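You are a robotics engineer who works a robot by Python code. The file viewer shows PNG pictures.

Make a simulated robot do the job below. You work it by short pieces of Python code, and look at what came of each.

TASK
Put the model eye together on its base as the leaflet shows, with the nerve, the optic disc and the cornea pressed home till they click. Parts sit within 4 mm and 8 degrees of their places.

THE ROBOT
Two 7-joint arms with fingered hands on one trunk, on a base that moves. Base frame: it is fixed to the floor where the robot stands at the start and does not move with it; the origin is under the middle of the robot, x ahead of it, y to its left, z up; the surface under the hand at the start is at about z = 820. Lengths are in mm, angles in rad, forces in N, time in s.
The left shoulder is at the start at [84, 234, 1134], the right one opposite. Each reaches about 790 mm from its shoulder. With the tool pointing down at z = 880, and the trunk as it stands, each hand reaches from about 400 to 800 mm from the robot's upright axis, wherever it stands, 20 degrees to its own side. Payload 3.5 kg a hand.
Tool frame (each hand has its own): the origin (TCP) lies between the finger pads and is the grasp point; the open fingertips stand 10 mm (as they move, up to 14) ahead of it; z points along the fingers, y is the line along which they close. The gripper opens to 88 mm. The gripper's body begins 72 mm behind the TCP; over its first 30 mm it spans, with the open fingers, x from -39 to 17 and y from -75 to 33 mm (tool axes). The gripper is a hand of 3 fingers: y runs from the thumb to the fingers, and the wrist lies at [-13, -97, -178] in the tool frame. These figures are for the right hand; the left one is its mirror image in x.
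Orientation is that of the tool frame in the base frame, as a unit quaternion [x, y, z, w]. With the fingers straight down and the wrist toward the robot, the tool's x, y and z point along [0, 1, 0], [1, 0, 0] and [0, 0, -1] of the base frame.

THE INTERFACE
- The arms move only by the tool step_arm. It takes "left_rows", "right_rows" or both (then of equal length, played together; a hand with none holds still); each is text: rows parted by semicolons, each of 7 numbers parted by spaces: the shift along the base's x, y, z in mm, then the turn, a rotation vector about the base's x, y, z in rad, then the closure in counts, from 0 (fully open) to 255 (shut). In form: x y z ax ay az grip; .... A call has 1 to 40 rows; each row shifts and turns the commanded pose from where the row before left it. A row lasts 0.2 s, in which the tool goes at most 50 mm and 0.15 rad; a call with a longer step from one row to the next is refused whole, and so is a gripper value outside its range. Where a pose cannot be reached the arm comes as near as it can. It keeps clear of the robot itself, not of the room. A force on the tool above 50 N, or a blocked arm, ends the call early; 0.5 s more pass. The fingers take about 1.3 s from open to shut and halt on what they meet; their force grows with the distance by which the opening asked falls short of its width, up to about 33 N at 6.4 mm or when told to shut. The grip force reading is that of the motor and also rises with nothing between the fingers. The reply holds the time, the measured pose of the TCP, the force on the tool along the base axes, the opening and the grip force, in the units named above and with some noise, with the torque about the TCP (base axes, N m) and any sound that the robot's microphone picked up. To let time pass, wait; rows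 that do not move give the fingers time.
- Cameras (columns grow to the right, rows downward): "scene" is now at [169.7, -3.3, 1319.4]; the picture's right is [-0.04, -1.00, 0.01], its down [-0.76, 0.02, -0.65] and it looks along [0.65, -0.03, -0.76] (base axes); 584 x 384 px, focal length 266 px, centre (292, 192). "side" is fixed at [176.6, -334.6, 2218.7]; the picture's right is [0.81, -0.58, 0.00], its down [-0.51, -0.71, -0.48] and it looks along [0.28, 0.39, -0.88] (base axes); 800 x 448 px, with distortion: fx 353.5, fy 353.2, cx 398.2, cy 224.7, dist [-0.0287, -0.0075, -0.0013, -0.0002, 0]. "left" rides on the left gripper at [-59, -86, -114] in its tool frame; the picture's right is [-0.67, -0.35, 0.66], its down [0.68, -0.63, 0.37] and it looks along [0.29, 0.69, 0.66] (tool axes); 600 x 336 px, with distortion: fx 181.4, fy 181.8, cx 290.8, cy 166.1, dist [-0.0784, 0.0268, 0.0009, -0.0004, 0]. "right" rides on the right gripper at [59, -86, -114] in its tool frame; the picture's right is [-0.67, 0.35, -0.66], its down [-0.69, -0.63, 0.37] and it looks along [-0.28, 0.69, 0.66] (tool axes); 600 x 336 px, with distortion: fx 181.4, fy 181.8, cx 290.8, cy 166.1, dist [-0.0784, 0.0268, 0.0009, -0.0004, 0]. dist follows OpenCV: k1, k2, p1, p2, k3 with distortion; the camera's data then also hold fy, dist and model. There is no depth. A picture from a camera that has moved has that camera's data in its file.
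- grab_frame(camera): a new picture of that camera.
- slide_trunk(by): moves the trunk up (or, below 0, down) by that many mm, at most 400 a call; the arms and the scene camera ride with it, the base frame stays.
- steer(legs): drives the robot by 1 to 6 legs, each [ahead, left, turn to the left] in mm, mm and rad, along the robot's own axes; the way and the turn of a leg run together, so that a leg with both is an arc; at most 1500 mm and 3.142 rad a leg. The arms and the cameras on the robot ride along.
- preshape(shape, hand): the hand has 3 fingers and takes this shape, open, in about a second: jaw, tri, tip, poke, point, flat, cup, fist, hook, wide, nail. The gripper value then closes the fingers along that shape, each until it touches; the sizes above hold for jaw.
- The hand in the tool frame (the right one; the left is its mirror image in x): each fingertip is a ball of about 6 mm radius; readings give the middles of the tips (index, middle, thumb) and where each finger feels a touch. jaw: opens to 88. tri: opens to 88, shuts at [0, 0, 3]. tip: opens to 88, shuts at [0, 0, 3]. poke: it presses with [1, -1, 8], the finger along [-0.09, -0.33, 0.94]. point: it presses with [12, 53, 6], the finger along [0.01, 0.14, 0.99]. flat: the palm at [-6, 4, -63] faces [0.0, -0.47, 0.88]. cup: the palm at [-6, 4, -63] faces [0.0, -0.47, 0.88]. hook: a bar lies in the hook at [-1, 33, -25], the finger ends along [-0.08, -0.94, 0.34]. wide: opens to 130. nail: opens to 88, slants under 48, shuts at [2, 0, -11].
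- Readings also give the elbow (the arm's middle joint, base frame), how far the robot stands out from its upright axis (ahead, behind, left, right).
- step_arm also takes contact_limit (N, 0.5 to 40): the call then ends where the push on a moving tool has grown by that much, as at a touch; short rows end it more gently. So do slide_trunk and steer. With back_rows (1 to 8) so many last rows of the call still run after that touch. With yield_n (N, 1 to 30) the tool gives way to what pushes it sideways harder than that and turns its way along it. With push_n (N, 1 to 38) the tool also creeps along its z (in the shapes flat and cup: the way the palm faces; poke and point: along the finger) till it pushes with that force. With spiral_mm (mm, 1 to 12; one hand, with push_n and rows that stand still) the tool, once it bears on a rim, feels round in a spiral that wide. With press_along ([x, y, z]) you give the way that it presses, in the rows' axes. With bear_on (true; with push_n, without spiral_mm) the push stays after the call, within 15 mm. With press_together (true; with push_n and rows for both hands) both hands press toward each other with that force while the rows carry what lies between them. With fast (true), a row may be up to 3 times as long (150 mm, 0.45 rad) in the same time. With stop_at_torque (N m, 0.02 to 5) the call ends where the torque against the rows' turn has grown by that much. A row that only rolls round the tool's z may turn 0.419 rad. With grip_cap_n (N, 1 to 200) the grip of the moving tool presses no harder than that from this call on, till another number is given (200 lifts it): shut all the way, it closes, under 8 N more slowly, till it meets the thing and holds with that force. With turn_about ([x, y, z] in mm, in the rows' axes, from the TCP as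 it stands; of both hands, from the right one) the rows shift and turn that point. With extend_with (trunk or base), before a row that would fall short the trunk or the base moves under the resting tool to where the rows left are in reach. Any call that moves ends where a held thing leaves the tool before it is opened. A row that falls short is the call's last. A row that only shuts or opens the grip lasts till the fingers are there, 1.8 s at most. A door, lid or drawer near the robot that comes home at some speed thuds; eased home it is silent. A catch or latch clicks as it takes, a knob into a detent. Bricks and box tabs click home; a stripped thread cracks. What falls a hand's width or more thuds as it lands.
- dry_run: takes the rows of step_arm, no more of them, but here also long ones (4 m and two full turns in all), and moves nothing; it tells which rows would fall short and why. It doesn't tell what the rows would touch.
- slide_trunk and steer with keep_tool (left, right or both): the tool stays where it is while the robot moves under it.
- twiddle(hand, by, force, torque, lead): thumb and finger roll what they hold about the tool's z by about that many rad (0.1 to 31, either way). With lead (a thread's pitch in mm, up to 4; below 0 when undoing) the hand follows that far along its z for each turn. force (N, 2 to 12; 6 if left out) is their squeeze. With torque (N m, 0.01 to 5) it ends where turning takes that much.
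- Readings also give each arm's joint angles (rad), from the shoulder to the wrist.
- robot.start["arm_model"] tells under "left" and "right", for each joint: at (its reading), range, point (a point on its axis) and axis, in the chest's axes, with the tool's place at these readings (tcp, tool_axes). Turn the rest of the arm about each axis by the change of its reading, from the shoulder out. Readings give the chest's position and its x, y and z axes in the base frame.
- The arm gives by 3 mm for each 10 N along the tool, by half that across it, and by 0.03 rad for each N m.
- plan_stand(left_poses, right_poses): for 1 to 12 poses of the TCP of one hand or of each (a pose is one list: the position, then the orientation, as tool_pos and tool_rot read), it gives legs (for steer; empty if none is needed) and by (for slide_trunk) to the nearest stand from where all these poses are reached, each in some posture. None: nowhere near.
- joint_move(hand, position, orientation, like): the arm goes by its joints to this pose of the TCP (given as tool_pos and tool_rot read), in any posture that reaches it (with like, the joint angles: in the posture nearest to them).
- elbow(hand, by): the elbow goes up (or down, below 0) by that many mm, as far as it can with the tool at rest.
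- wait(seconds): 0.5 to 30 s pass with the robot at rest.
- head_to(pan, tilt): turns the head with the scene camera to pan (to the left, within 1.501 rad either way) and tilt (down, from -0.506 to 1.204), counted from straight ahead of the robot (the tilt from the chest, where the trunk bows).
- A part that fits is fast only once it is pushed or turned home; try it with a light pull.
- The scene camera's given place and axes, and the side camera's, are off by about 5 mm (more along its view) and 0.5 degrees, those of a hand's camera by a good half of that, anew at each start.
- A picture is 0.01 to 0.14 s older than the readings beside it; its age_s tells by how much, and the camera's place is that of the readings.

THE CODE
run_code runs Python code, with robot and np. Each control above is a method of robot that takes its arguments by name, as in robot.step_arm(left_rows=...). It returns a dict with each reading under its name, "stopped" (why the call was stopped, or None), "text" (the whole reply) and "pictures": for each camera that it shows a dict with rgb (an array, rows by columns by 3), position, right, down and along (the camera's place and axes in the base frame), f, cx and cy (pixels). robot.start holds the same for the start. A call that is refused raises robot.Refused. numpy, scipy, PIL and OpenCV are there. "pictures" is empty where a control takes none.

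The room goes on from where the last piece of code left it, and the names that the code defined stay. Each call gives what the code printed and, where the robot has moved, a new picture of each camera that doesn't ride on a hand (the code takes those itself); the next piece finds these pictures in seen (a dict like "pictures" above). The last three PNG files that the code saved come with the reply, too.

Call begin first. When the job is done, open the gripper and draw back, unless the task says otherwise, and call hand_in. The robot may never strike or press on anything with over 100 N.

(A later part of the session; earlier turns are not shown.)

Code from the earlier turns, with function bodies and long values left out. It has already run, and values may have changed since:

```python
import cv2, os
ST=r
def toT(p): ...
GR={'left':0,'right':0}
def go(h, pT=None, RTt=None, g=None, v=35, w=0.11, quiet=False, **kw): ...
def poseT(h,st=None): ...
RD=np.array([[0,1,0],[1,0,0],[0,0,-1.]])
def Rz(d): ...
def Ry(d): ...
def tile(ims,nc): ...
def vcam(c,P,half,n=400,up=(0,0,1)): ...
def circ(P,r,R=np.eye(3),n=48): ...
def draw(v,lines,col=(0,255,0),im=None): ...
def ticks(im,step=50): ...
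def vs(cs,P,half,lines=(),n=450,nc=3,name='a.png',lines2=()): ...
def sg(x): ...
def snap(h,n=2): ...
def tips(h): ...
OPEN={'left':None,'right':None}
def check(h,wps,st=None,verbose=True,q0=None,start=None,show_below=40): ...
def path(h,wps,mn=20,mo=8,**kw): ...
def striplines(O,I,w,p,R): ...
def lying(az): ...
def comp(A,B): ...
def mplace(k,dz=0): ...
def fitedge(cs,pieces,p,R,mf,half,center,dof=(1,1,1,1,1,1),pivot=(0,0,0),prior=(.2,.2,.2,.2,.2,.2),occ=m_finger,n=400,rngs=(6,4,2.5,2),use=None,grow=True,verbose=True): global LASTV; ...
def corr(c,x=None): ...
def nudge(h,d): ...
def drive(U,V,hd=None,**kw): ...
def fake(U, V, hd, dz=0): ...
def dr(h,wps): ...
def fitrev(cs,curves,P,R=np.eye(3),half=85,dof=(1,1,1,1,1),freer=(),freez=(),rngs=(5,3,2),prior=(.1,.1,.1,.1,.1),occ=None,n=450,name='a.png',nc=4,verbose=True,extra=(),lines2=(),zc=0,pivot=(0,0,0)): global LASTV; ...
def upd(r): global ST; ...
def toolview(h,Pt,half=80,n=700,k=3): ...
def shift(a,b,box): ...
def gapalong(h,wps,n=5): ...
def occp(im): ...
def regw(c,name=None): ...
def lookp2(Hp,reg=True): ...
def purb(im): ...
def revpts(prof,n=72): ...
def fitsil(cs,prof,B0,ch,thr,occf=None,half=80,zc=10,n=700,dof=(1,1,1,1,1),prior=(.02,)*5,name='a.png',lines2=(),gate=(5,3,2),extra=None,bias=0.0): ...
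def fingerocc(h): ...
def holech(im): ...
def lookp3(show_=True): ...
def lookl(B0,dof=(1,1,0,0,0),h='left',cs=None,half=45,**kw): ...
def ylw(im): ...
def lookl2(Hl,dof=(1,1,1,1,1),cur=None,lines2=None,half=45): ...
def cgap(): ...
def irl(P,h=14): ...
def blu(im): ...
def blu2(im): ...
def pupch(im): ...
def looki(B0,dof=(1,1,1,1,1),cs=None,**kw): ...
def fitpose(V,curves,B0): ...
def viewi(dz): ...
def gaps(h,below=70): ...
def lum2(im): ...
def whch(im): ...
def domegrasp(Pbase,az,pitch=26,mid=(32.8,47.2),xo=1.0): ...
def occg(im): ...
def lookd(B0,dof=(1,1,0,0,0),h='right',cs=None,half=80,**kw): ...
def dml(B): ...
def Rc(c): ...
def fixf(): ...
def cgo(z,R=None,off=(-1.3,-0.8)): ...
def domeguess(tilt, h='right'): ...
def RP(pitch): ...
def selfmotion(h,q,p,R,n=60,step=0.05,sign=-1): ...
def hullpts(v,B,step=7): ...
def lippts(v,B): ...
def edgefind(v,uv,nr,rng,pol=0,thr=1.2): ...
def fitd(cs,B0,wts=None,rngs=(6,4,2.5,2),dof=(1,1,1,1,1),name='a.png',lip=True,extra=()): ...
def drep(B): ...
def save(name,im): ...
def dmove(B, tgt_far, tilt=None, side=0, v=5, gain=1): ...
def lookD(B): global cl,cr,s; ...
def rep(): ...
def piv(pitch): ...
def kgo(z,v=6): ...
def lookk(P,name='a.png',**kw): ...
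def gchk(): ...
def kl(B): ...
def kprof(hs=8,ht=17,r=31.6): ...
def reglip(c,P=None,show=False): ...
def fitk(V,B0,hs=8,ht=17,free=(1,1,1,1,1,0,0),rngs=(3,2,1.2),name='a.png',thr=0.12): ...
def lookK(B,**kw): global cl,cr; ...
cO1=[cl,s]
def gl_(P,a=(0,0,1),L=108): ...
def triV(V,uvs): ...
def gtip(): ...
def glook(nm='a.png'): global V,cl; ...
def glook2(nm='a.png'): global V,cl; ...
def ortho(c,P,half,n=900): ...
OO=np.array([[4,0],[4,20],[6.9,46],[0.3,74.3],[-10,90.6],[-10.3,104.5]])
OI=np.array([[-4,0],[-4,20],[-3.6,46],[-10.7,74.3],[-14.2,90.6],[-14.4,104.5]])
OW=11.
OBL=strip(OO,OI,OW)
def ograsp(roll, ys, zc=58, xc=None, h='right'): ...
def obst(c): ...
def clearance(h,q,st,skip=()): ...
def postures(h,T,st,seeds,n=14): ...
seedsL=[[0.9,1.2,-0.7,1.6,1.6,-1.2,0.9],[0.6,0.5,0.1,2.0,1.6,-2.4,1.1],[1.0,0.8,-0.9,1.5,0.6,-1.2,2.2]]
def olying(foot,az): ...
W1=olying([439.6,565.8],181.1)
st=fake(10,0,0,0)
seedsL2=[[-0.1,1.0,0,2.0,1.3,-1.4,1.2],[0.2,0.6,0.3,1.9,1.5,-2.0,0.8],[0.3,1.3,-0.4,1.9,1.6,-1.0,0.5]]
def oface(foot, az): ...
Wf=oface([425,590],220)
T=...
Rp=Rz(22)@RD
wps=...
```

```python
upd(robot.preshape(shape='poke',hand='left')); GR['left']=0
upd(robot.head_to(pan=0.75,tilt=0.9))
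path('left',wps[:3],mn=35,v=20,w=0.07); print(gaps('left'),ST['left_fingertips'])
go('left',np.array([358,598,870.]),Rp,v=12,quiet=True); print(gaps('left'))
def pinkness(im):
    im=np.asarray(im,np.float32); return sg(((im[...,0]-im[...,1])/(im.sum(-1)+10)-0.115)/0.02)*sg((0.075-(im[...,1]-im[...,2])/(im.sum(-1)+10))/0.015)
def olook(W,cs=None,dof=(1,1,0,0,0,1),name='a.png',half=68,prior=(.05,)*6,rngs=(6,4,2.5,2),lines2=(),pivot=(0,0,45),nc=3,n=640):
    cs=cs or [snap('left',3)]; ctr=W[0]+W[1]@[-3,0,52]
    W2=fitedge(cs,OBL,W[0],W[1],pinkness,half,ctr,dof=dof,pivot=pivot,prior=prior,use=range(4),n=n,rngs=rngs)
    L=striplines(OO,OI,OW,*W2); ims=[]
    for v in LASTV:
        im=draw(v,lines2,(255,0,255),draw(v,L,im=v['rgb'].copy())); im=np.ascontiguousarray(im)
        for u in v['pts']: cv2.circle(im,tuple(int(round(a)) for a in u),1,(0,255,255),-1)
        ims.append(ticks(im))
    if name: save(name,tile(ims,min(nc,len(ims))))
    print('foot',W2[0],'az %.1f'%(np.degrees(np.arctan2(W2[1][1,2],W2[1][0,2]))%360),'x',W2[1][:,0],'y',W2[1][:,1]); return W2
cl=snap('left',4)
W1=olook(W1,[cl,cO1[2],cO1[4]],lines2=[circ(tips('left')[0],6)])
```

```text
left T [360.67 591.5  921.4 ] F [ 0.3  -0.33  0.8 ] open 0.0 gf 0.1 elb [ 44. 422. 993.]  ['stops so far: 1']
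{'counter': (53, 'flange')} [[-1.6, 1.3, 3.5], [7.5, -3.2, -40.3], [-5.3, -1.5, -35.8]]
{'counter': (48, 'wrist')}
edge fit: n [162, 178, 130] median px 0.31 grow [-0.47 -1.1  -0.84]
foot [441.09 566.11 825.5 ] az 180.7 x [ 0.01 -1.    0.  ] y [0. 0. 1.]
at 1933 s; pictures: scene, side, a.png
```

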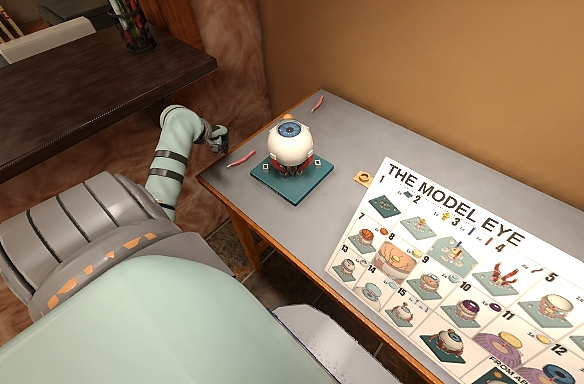

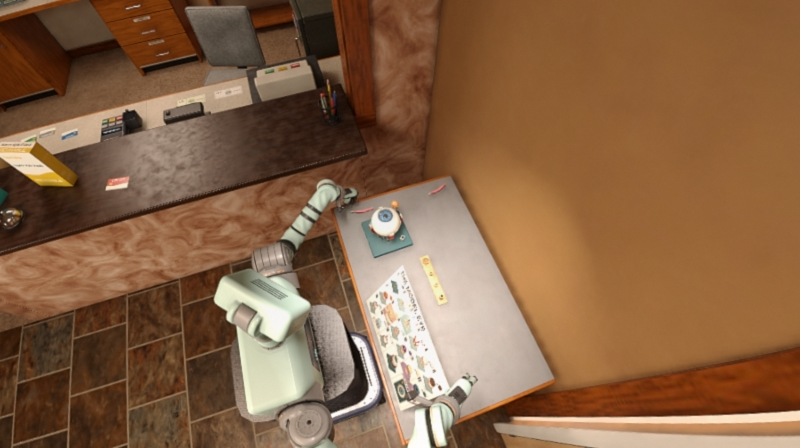

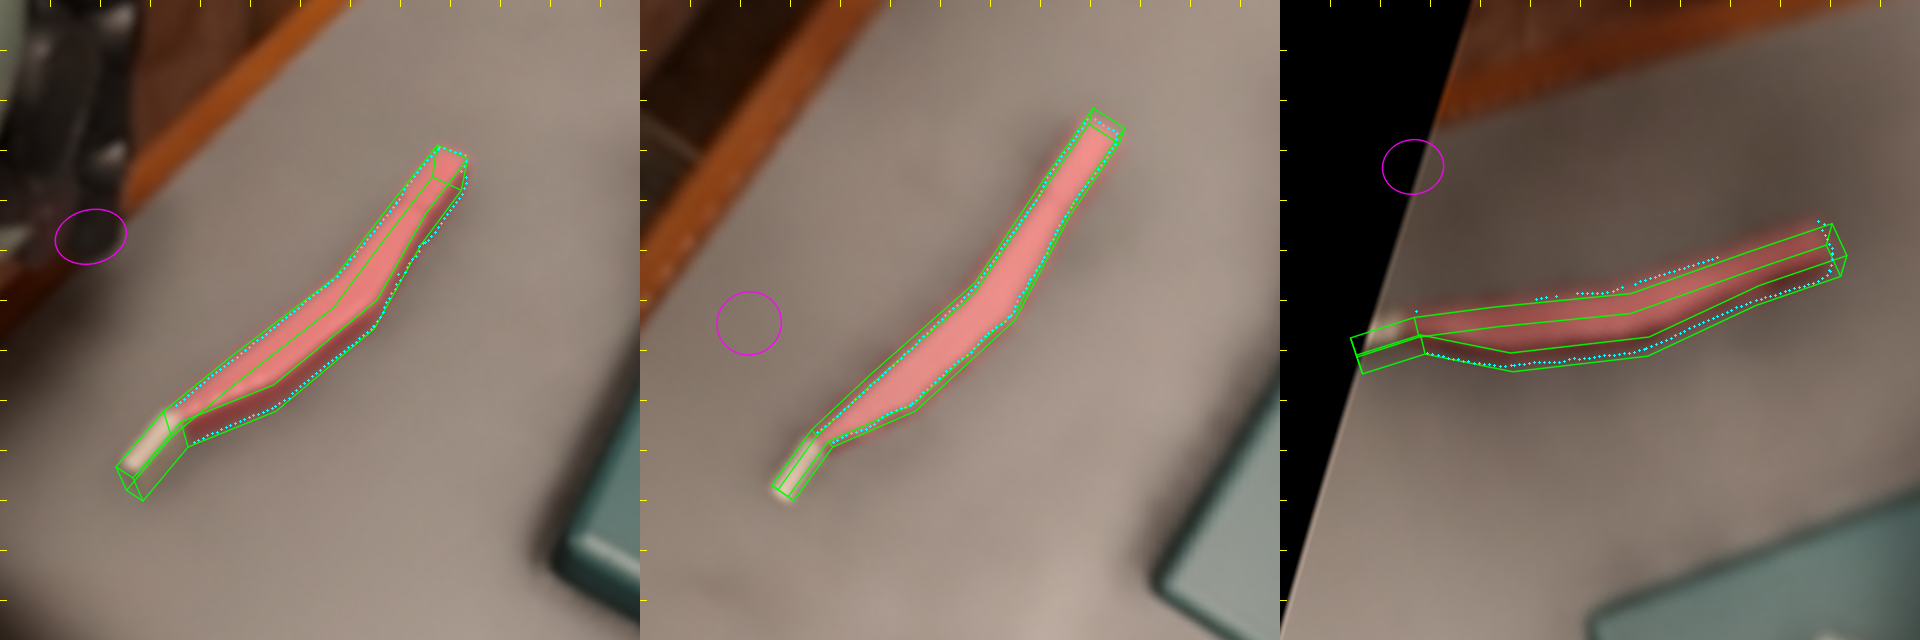

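```python
def ptip(): return tips('left')[0]
def pgo(P,R=None,v=6,**kw):
    R=poseT('left')[1] if R is None else R; t=np.array(ST['left_fingertips'][0])
    return go('left',np.array(P,float)-R@t,R,v=v,quiet=True,**kw)
pgo([356,596,845],Rp,v=10); pgo([356,596,828.5],Rp,v=4,contact_limit=2.5); print(ptip(),toT(ST['left_contact_force']),gaps('left'))
pgo([351,556,828.5],Rp,v=4,contact_limit=3); print(ptip(),toT(ST['left_contact_force']))
cl=snap('left',4)
V=vs([cl],[385,555,825],75,lines2=[circ(ptip(),6)],n=700,nc=1,name='b.png')
save('a.png',ticks(ortho(cl,[385,555,831],75,750)))
```

```text
[355.89 594.49 829.01] [-0.54  0.05  0.7 ] {'counter': (48, 'wrist'), 'table': (61, 'knuckle')}
[350.58 555.01 828.08] [-0.34  0.11  0.3 ]
at 1938 s; pictures: scene, side, b.png, a.png
```

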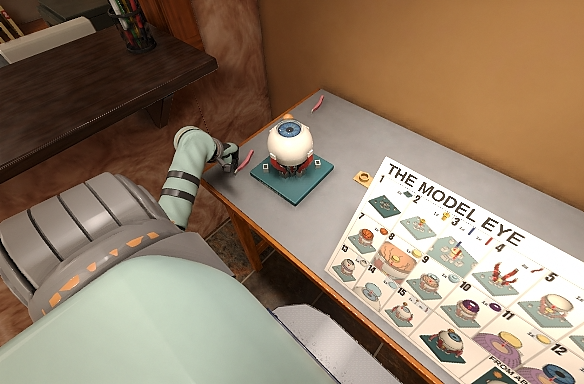

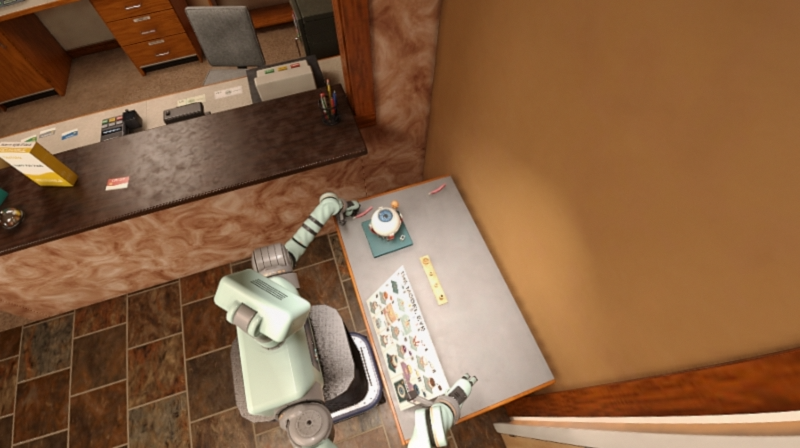

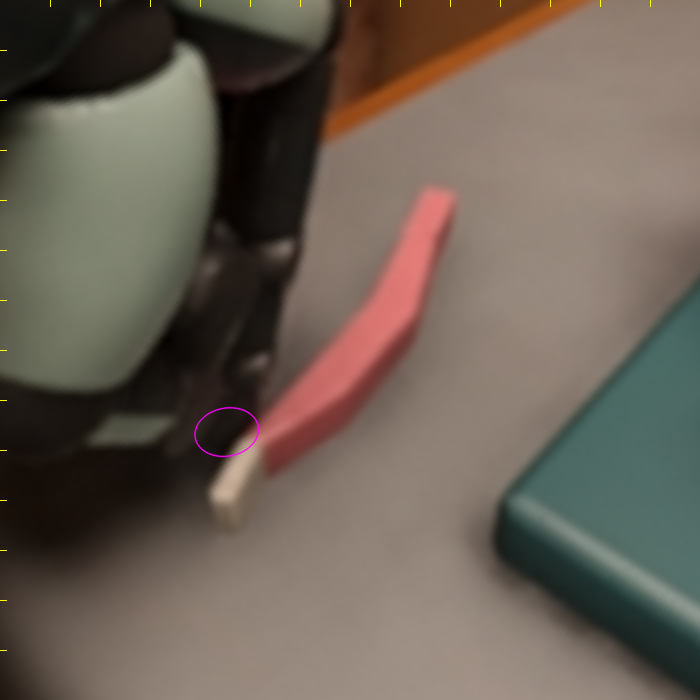

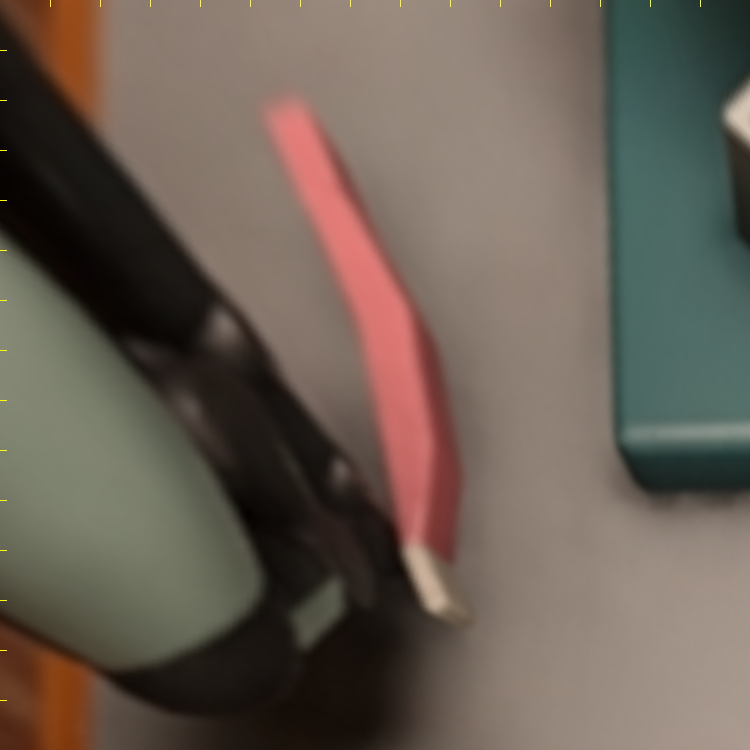

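```python
pgo([354,531,828.5],Rp,v=4,contact_limit=3); print(ptip(),toT(ST['left_contact_force']),gaps('left'))
pgo([350,536,830],Rp,v=4); pgo([375,560,870],Rp,v=10); print(gaps('left'))
cl=snap('left',4)
W1=olook(olying([434,585],221),[cl],rngs=(10,6,4,2.5,2),lines2=[circ(ptip(),6)])
```

```text
[355.58 531.76 829.4 ] [-0.01 -1.04  0.  ] {'table': (62, 'knuckle'), 'sock': (49, 'finger')}
{'sock': (66, 'finger')}
edge fit: n [172] median px 0.19 grow [-0.42]
foot [432.63 576.91 825.5 ] az 222.8 x [ 0.68 -0.73  0.  ] y [0. 0. 1.]
at 1943 s; pictures: scene, side, a.png
```

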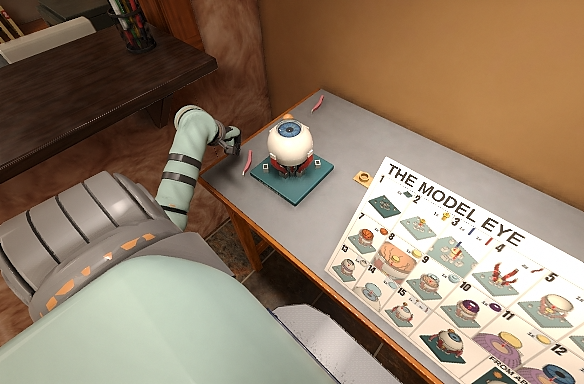

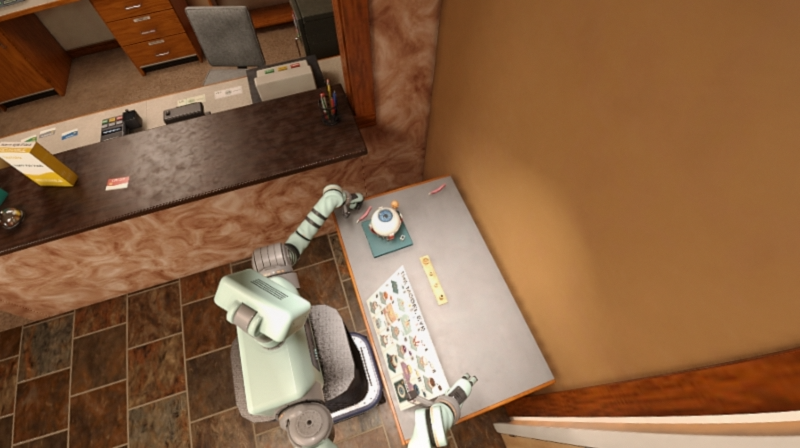

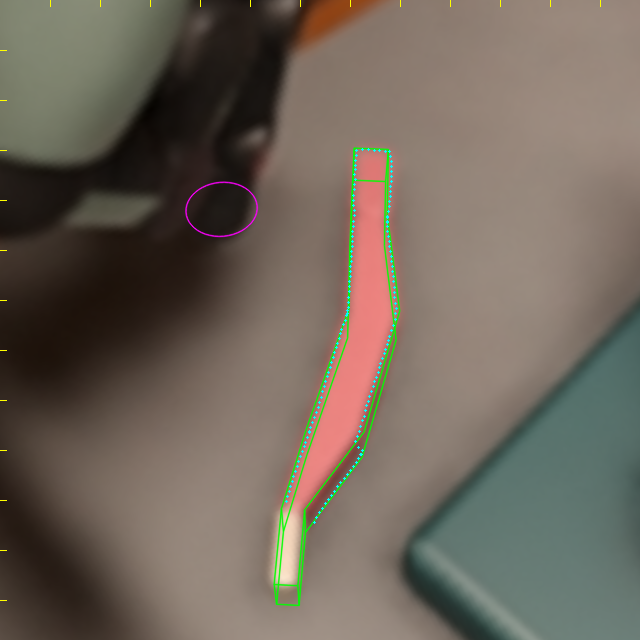

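```python
def oroll(W,R=None,zc=81.5):
    xc=(np.interp(zc,OO[:,1],OO[:,0])+np.interp(zc,OI[:,1],OI[:,0]))/2+0.3
    P=W[0]+W[1]@[xc,0,zc]; P[2]=831+6.5
    pgo(P+[0,0,14],R,v=10); pgo(P+[0,0,4.5],R,v=4)
    d=P-ptip(); nudge('left',[d[0],d[1],0])
    for i in range(8):
        nudge('left',[0,0,-1]); F=toT(ST['left_mean force'])
        if F[2]>1.3: break
    print('tip in strip frame',(ptip()-W[0])@W[1],F,ST.get('left_touch'))
oroll(W1,Rp)
cl=snap('left',4)
V=vs([cl],W1[0]+W1[1]@[-8,0,75],40,lines=striplines(OO,OI,OW,*W1),lines2=[circ(ptip(),6)],n=700,nc=1)
```

```text
tip in strip frame [-6.92 13.9  83.83] [ 0.41 -0.26  2.37] [[-4.9, 2.4, 9.0], None, None]
at 1951 s; pictures: scene, side, a.png
```

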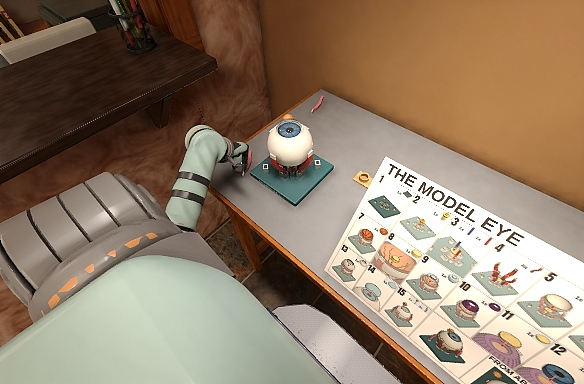

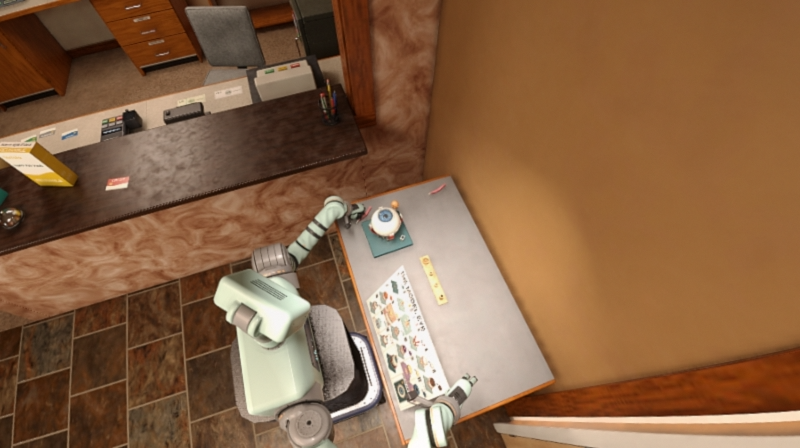

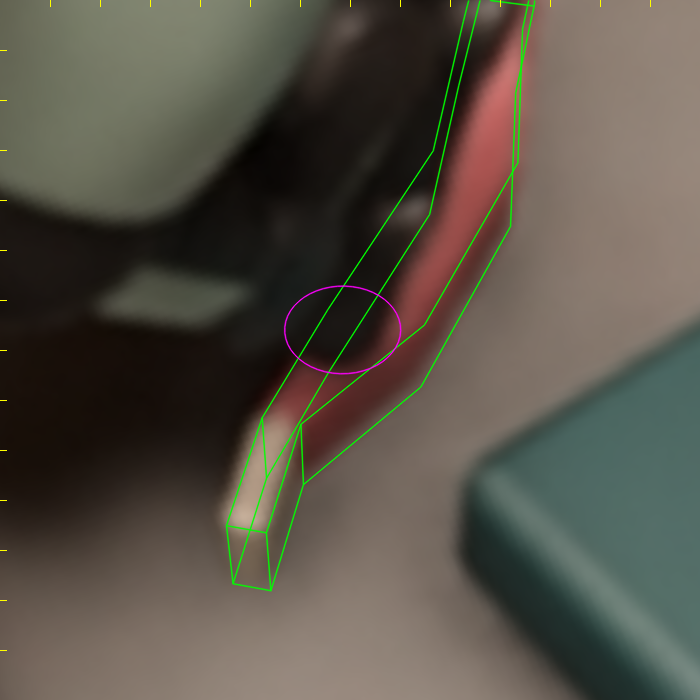

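```python
xm=W1[1][:,0].copy()
nudge('left',[0,0,3]); nudge('left',-4.0*xm)
for i in range(8):
    nudge('left',[0,0,-1]); F=toT(ST['left_mean force'])
    if F[2]>1.5: break
T_=poseT('left'); print('tip',(ptip()-W1[0])@W1[1],'contact',(T_[0]+T_[1]@ST['left_touch'][0]-W1[0])@W1[1] if ST.get('left_touch') else None,F)
ims=[]
for i in range(6):
    nudge('left',-3.2*xm); F=toT(ST['left_mean force']); print((ptip()-W1[0])@W1[1],F@W1[1],ST.get('left_touch'))
    ims.append(vcam(corr(snap('left',2)),W1[0]+W1[1]@[-12,0,75],42,480)['rgb'])
    if F[2]>12: break
save('a.png',tile(ims,3))
```

```text
tip [-11.56  15.2   82.88] contact [-8.7   8.2  81.82] [-0.08  1.22  5.14]
[-15.02  11.29  85.14] [ 0.11  3.52 -0.55] [[-5.1, 0.8, 7.6], None, None]
[-18.3   12.6   83.29] [0.51 3.97 0.16] [[-4.4, 1.9, 8.6], None, None]
[-20.09  10.8   80.37] [ 0.36  1.47 -0.08] None
[-23.92  11.7   82.11] [-0.    0.31  0.1 ] None
[-28.26  11.    82.98] [-0.13  0.01 -0.15] None
[-31.52   9.2   84.37] [-0.58 -0.4   0.  ] None
at 1962 s; pictures: scene, side, a.png
```

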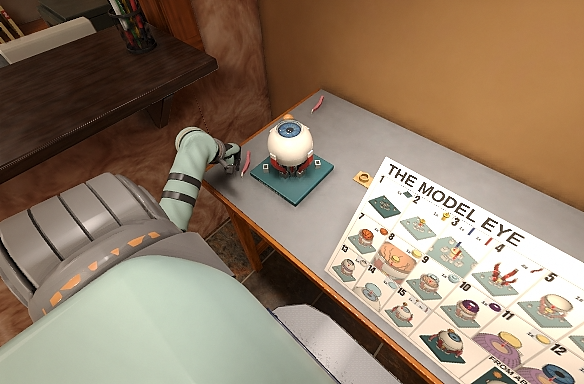

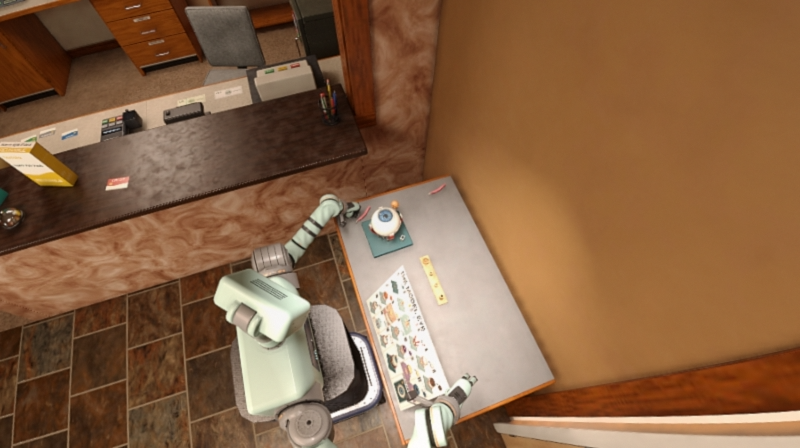

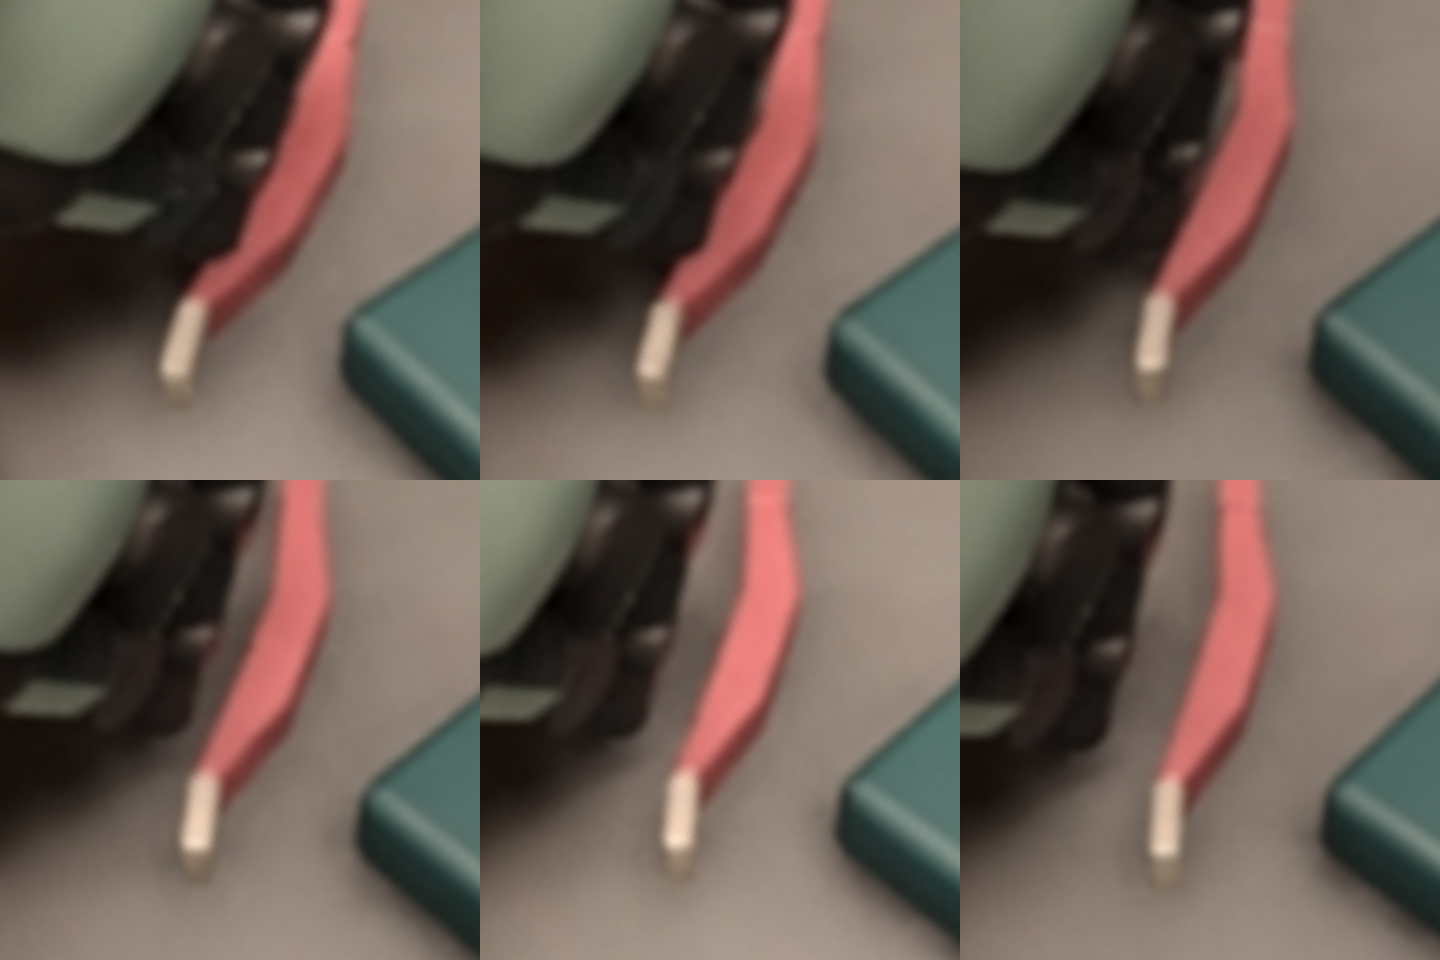

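```python
pgo(ptip()+[0,0,30],v=8)
Rr=Rz(40)@Ry(-35)@RD
wps=[(np.array([350,540,880.]),Rr),(np.array([362,525,840.]),Rr),(np.array([350,540,838.]),Rr)]
check('left',wps,show_below=60); dr('left',wps)
go('left',*wps[0],v=10,w=0.06,quiet=True); print(gaps('left'),ST['left_fingertips'])
cl=snap('left',4); W1=olook(W1,[cl],rngs=(8,5,3,2),lines2=[circ(ptip(),6)])
```

```text
[350. 540. 880.] ik 0.000 {'ftable': (38, 'finger')} elb [-14. 246. 934.] q [-0.19 -0.05  0.7   2.02  0.31 -0.64  0.14]
[362. 525. 840.] ik 0.000 {'table': (41, 'cam'), 'sock': (42, 'finger'), 'ftable': (7, 'finger')} elb [ -4. 230. 932.] q [-0.17 -0.1   0.68  1.9   0.22 -0.48  0.09]
[350. 540. 838.] ik 0.000 {'table': (39, 'cam'), 'ftable': (5, 'finger')} elb [-16. 244. 934.] q [-0.2  -0.05  0.68  1.88  0.26 -0.46  0.09]
every row is in reach
{'sock': (68, 'finger')} [[-2.3, 0.0, 1.9], [7.5, -3.2, -40.3], [-5.4, -2.9, -34.8]]
edge fit: n [123] median px 0.15 grow [-0.31]
foot [428.59 582.12 825.5 ] az 224.5 x [ 0.7  -0.71  0.  ] y [0. 0. 1.]
at 1966 s; pictures: scene, side, a.png
```

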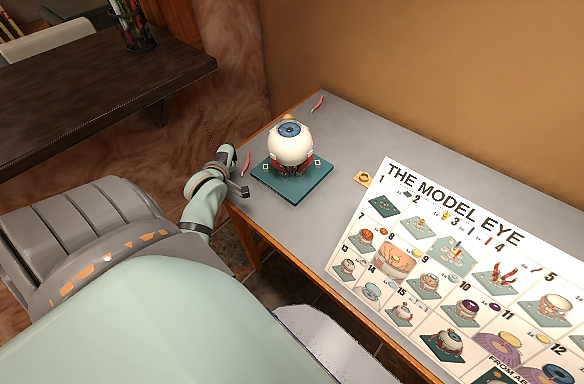

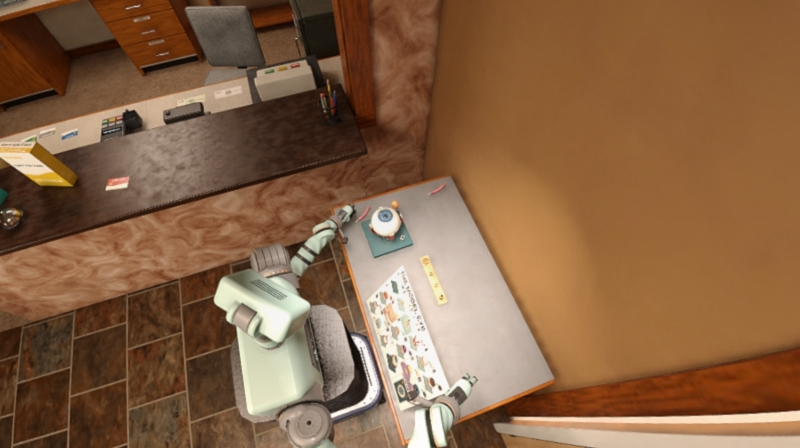

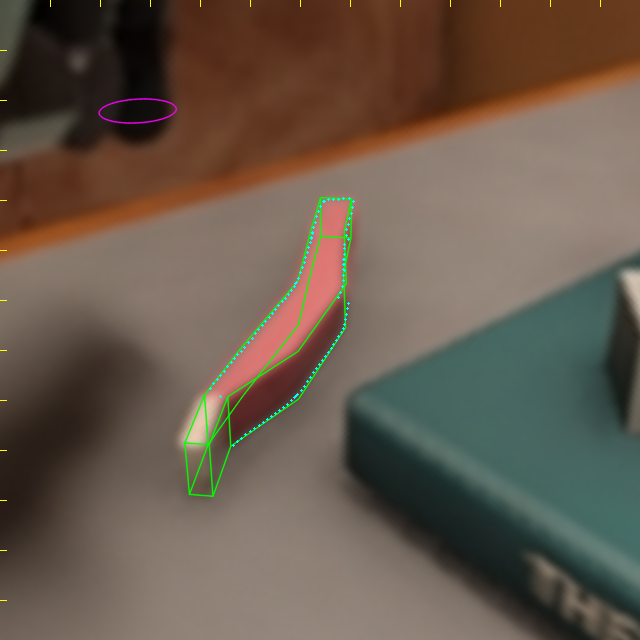

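```python
def oroll(W,R,zc=86,dx=1.0,steps=7,st=2.6):
    xm=W[1][:,0].copy(); xc=(np.interp(zc,OO[:,1],OO[:,0])+np.interp(zc,OI[:,1],OI[:,0]))/2+dx
    P=W[0]+W[1]@[xc,0,zc]; P[2]=831+6.5
    pgo(P+[0,0,14],R,v=10); pgo(P+[0,0,4.5],R,v=4)
    d=P-ptip(); nudge('left',[d[0],d[1],0])
    for i in range(9):
        nudge('left',[0,0,-0.9]); F=toT(ST['left_mean force'])
        if F[2]>1.5: break
    def ct(): 
        T_=poseT('left'); t=ST.get('left_touch'); return None if not t or t[0] is None else (T_[0]+T_[1]@t[0]-W[0])@W[1]
    print('tip',(ptip()-W[0])@W[1],'contact',ct(),F@W[1]); ims=[vcam(corr(snap('left',2)),W[0]+W[1]@[-14,0,82],30,480)['rgb']]
    for i in range(steps):
        nudge('left',-st*xm); F=toT(ST['left_mean force']); print('tip',(ptip()-W[0])@W[1],'contact',ct(),F@W[1])
        ims.append(vcam(corr(snap('left',2)),W[0]+W[1]@[-14,0,82],30,480)['rgb'])
        if F[2]>12: break
    save('a.png',tile(ims,4))
oroll(W1,Rr)
```

```text
tip [-9.03 10.43 83.88] contact [-8.55  6.15 84.45] [ 0.02  1.87 -0.12]
tip [-12.05  10.47  85.34] contact [-11.93   6.17  85.39] [ 0.38  3.34 -0.16]
tip [-13.92  10.76  87.54] contact [-13.79   6.27  86.11] [ 0.47  3.49 -0.12]
tip [-15.46  10.34  88.41] contact [-15.56   6.75  88.82] [ 0.87  4.2  -0.32]
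tip [-18.69  10.74  88.49] contact [-18.93   7.42  87.98] [0.79 3.5  0.11]
tip [-22.58  10.17  83.95] contact [-22.42   5.49  84.71] [ 0.2   2.13 -0.33]
tip [-24.74  10.55  85.25] contact [-23.86   5.95  83.16] [ 0.14  1.73 -0.06]
tip [-25.77  11.87  86.5 ] contact [-26.13   7.75  84.67] [ 0.61  3.91 -0.51]
at 1981 s; pictures: scene, side, a.png
```

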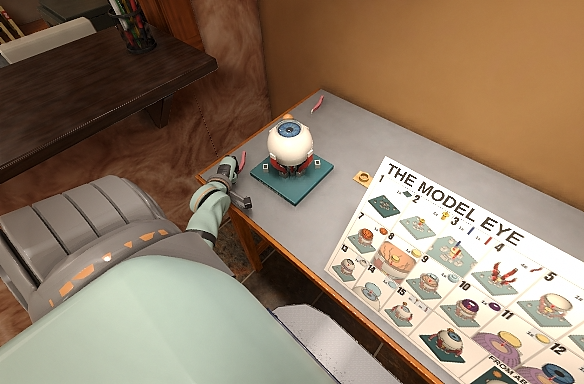

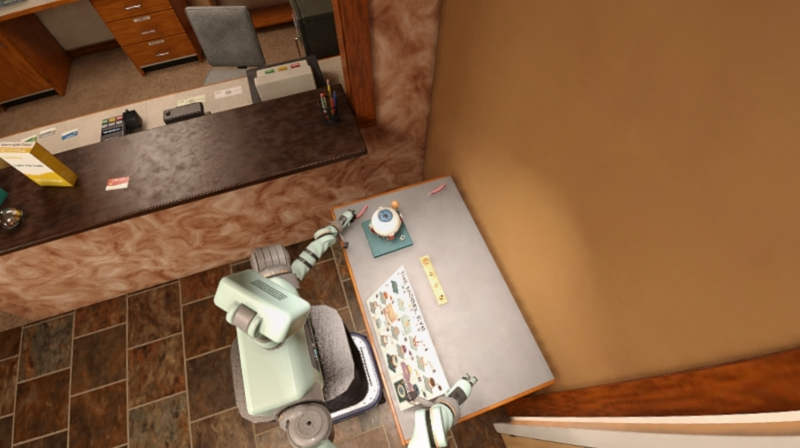

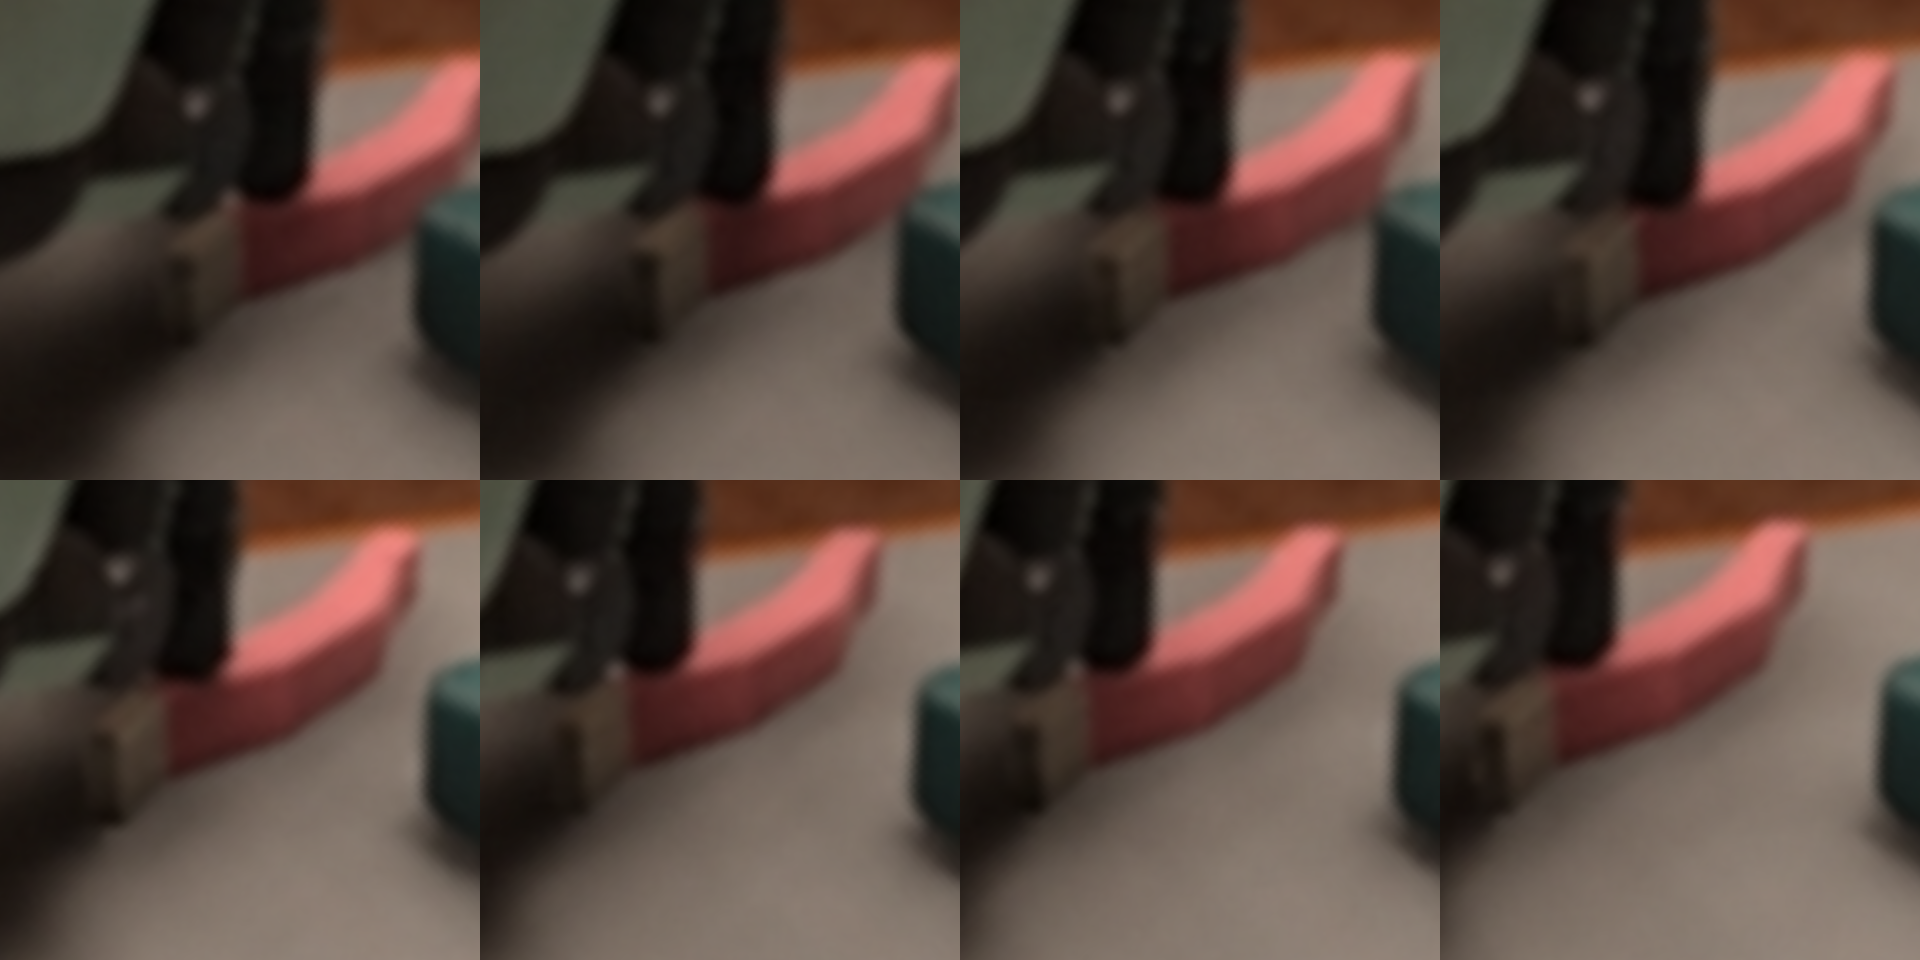

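```python
pgo(ptip()+[0,0,35],v=8)
cl=snap('left',4); W1=olook((W1[0]-16*W1[1][:,0],W1[1]),[cl],rngs=(10,6,3,2),lines2=[circ(ptip(),6)])
def oedge(sgn,zc,h,dy=1.3):
    # pinch across the thickness from the upper side; sgn=+1: thumb on the hollow side
    f=lambda z:(np.interp(z,OO[:,1],OO[:,0])+np.interp(z,OI[:,1],OI[:,0]))/2
    b=np.arctan2(f(zc+7)-f(zc-7),14); n=np.array([np.cos(b),0,-np.sin(b)]); y=sgn*n; z=np.array([0,-1.,0]); R=np.c_[np.cross(y,z),y,z]
    return np.array([f(zc),dy,zc])-R@[(-1.3 if h=='right' else 1.3),0,3],R
OPEN['left']=11; OPEN['right']=11
seedsR=[[0.8,0.5,-0.5,1.7,1.2,-1.6,1.0],[1.3,0.1,-1.0,1.3,1.1,-1.3,0.9]]
for stand in ((-30,100),(-30,160)):
    st=fake(*stand,0)
    for foot,al in (((290,370),314),((290,330),300),((285,300),340),((300,330),285),((350,290),170),((345,240),150)):
        W_=olying(foot,al); sg_=-1 if al>250 else 1
        TR=comp(W_,oedge(sg_*-1,13,'right')); TL=comp(W_,oedge(1,33,'left'))
        a=postures('right',TR,st,seedsR,n=2); b=postures('left',TL,st,seedsL2,n=3)
        yw=lambda T:round(np.degrees(np.arctan2(T[1][1,1],T[1][0,1])))
        print(stand,foot,al,'R yaw',yw(TR),a[0][:3] if a else None,'| L yaw',yw(TL),b[0][:3] if b else None)
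```

```text
edge fit: n [111] median px 0.19 grow [-0.1]
foot [416.82 591.03 825.5 ] az 222.6 x [ 0.68 -0.74  0.  ] y [0. 0. 1.]
(-30, 100) (290, 370) 314 R yaw 44 (56, np.float64(0.14), array([ 1.05, -0.26, -1.4 ,  1.1 ,  0.71, -1.2 ,  1.32])) | L yaw 48 (48, np.float64(0.39), array([-0.09,  0.13, -0.31,  2.12,  0.17, -2.01,  1.7 ]))
(-30, 100) (290, 330) 300 R yaw 30 (57, np.float64(0.24), array([ 1.  , -0.17, -1.43,  1.29,  0.69, -1.48,  1.69])) | L yaw 34 (57, np.float64(0.35), array([ 0.05,  0.45, -0.63,  2.17,  0.44, -2.1 ,  1.98]))
(-30, 100) (285, 300) 340 R yaw 70 (52, np.float64(0.43), array([ 0.95,  0.03, -1.32,  1.4 ,  0.91, -1.06,  0.65])) | L yaw 74 (3, np.float64(0.22), array([ 0.1 ,  0.02, -0.46,  1.92,  0.44, -2.65,  2.61]))
(-30, 100) (300, 330) 285 R yaw 15 (57, np.float64(0.15), array([ 0.99, -0.25, -1.41,  1.19,  0.71, -1.66,  1.96])) | L yaw 19 (57, np.float64(0.31), array([-0.01,  0.47, -0.58,  2.2 ,  0.39, -1.84,  1.59]))
(-30, 100) (350, 290) 170 R yaw 80 (6, np.float64(0.42), array([ 0.99,  0.02, -1.24,  1.22,  1.19, -0.97,  0.17])) | L yaw -96 (12, np.float64(0.7), array([ 0.41,  0.93, -0.72,  1.82,  1.87, -1.31, -0.75]))
(-30, 100) (345, 240) 150 R yaw 60 (9, np.float64(0.56), array([ 0.9 ,  0.16, -1.27,  1.5 ,  0.85, -1.12,  0.79])) | L yaw -116 (20, np.float64(0.8), array([ 0.5 ,  0.75, -0.72,  1.72,  1.97, -1.64, -0.85]))
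(-30, 160) (290, 370) 314 R yaw 44 (56, np.float64(0.36), array([ 0.96, -0.04, -1.39,  1.41,  0.69, -1.32,  1.36])) | L yaw 48 (48, np.float64(0.45), array([ 0.02,  0.18, -0.54,  2.07,  0.29, -2.24,  2.05]))
(-30, 160) (290, 330) 300 R yaw 30 (57, np.float64(0.43), array([ 0.91,  0.03, -1.42,  1.56,  0.67, -1.56,  1.7 ])) | L yaw 34 (57, np.float64(0.43), array([ 0.09,  0.27, -0.72,  2.09,  0.37, -2.21,  2.03]))
(-30, 160) (285, 300) 340 R yaw 70 (52, np.float64(0.51), array([ 0.62,  0.1 , -1.04,  1.61,  0.87, -1.3 ,  0.41])) | L yaw 74 (3, np.float64(0.23), array([ 0.1 , -0.17, -0.5 ,  1.8 ,  0.22, -2.58,  2.56]))
(-30, 160) (300, 330) 285 R yaw 15 (57, np.float64(0.36), array([ 0.9 , -0.04, -1.4 ,  1.49,  0.71, -1.77,  1.99])) | L yaw 19 (57, np.float64(0.38), array([ 0.04,  0.3 , -0.67,  2.13,  0.29, -1.94,  1.64]))
(-30, 160) (350, 290) 170 R yaw 80 (6, np.float64(0.53), array([ 0.76,  0.13, -1.03,  1.44,  1.13, -1.19,  0.1 ])) | L yaw -96 (12, np.float64(0.68), array([ 0.45,  0.78, -0.75,  1.83,  1.73, -1.35, -0.58]))
(-30, 160) (345, 240) 150 R yaw 60 (9, np.float64(0.61), array([ 0.58,  0.2 , -0.96,  1.68,  0.84, -1.32,  0.5 ])) | L yaw -116 (20, np.float64(0.82), array([ 0.55,  0.61, -0.76,  1.7 ,  1.87, -1.65, -0.74]))
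at 1983 s; pictures: scene, side, a.png
```

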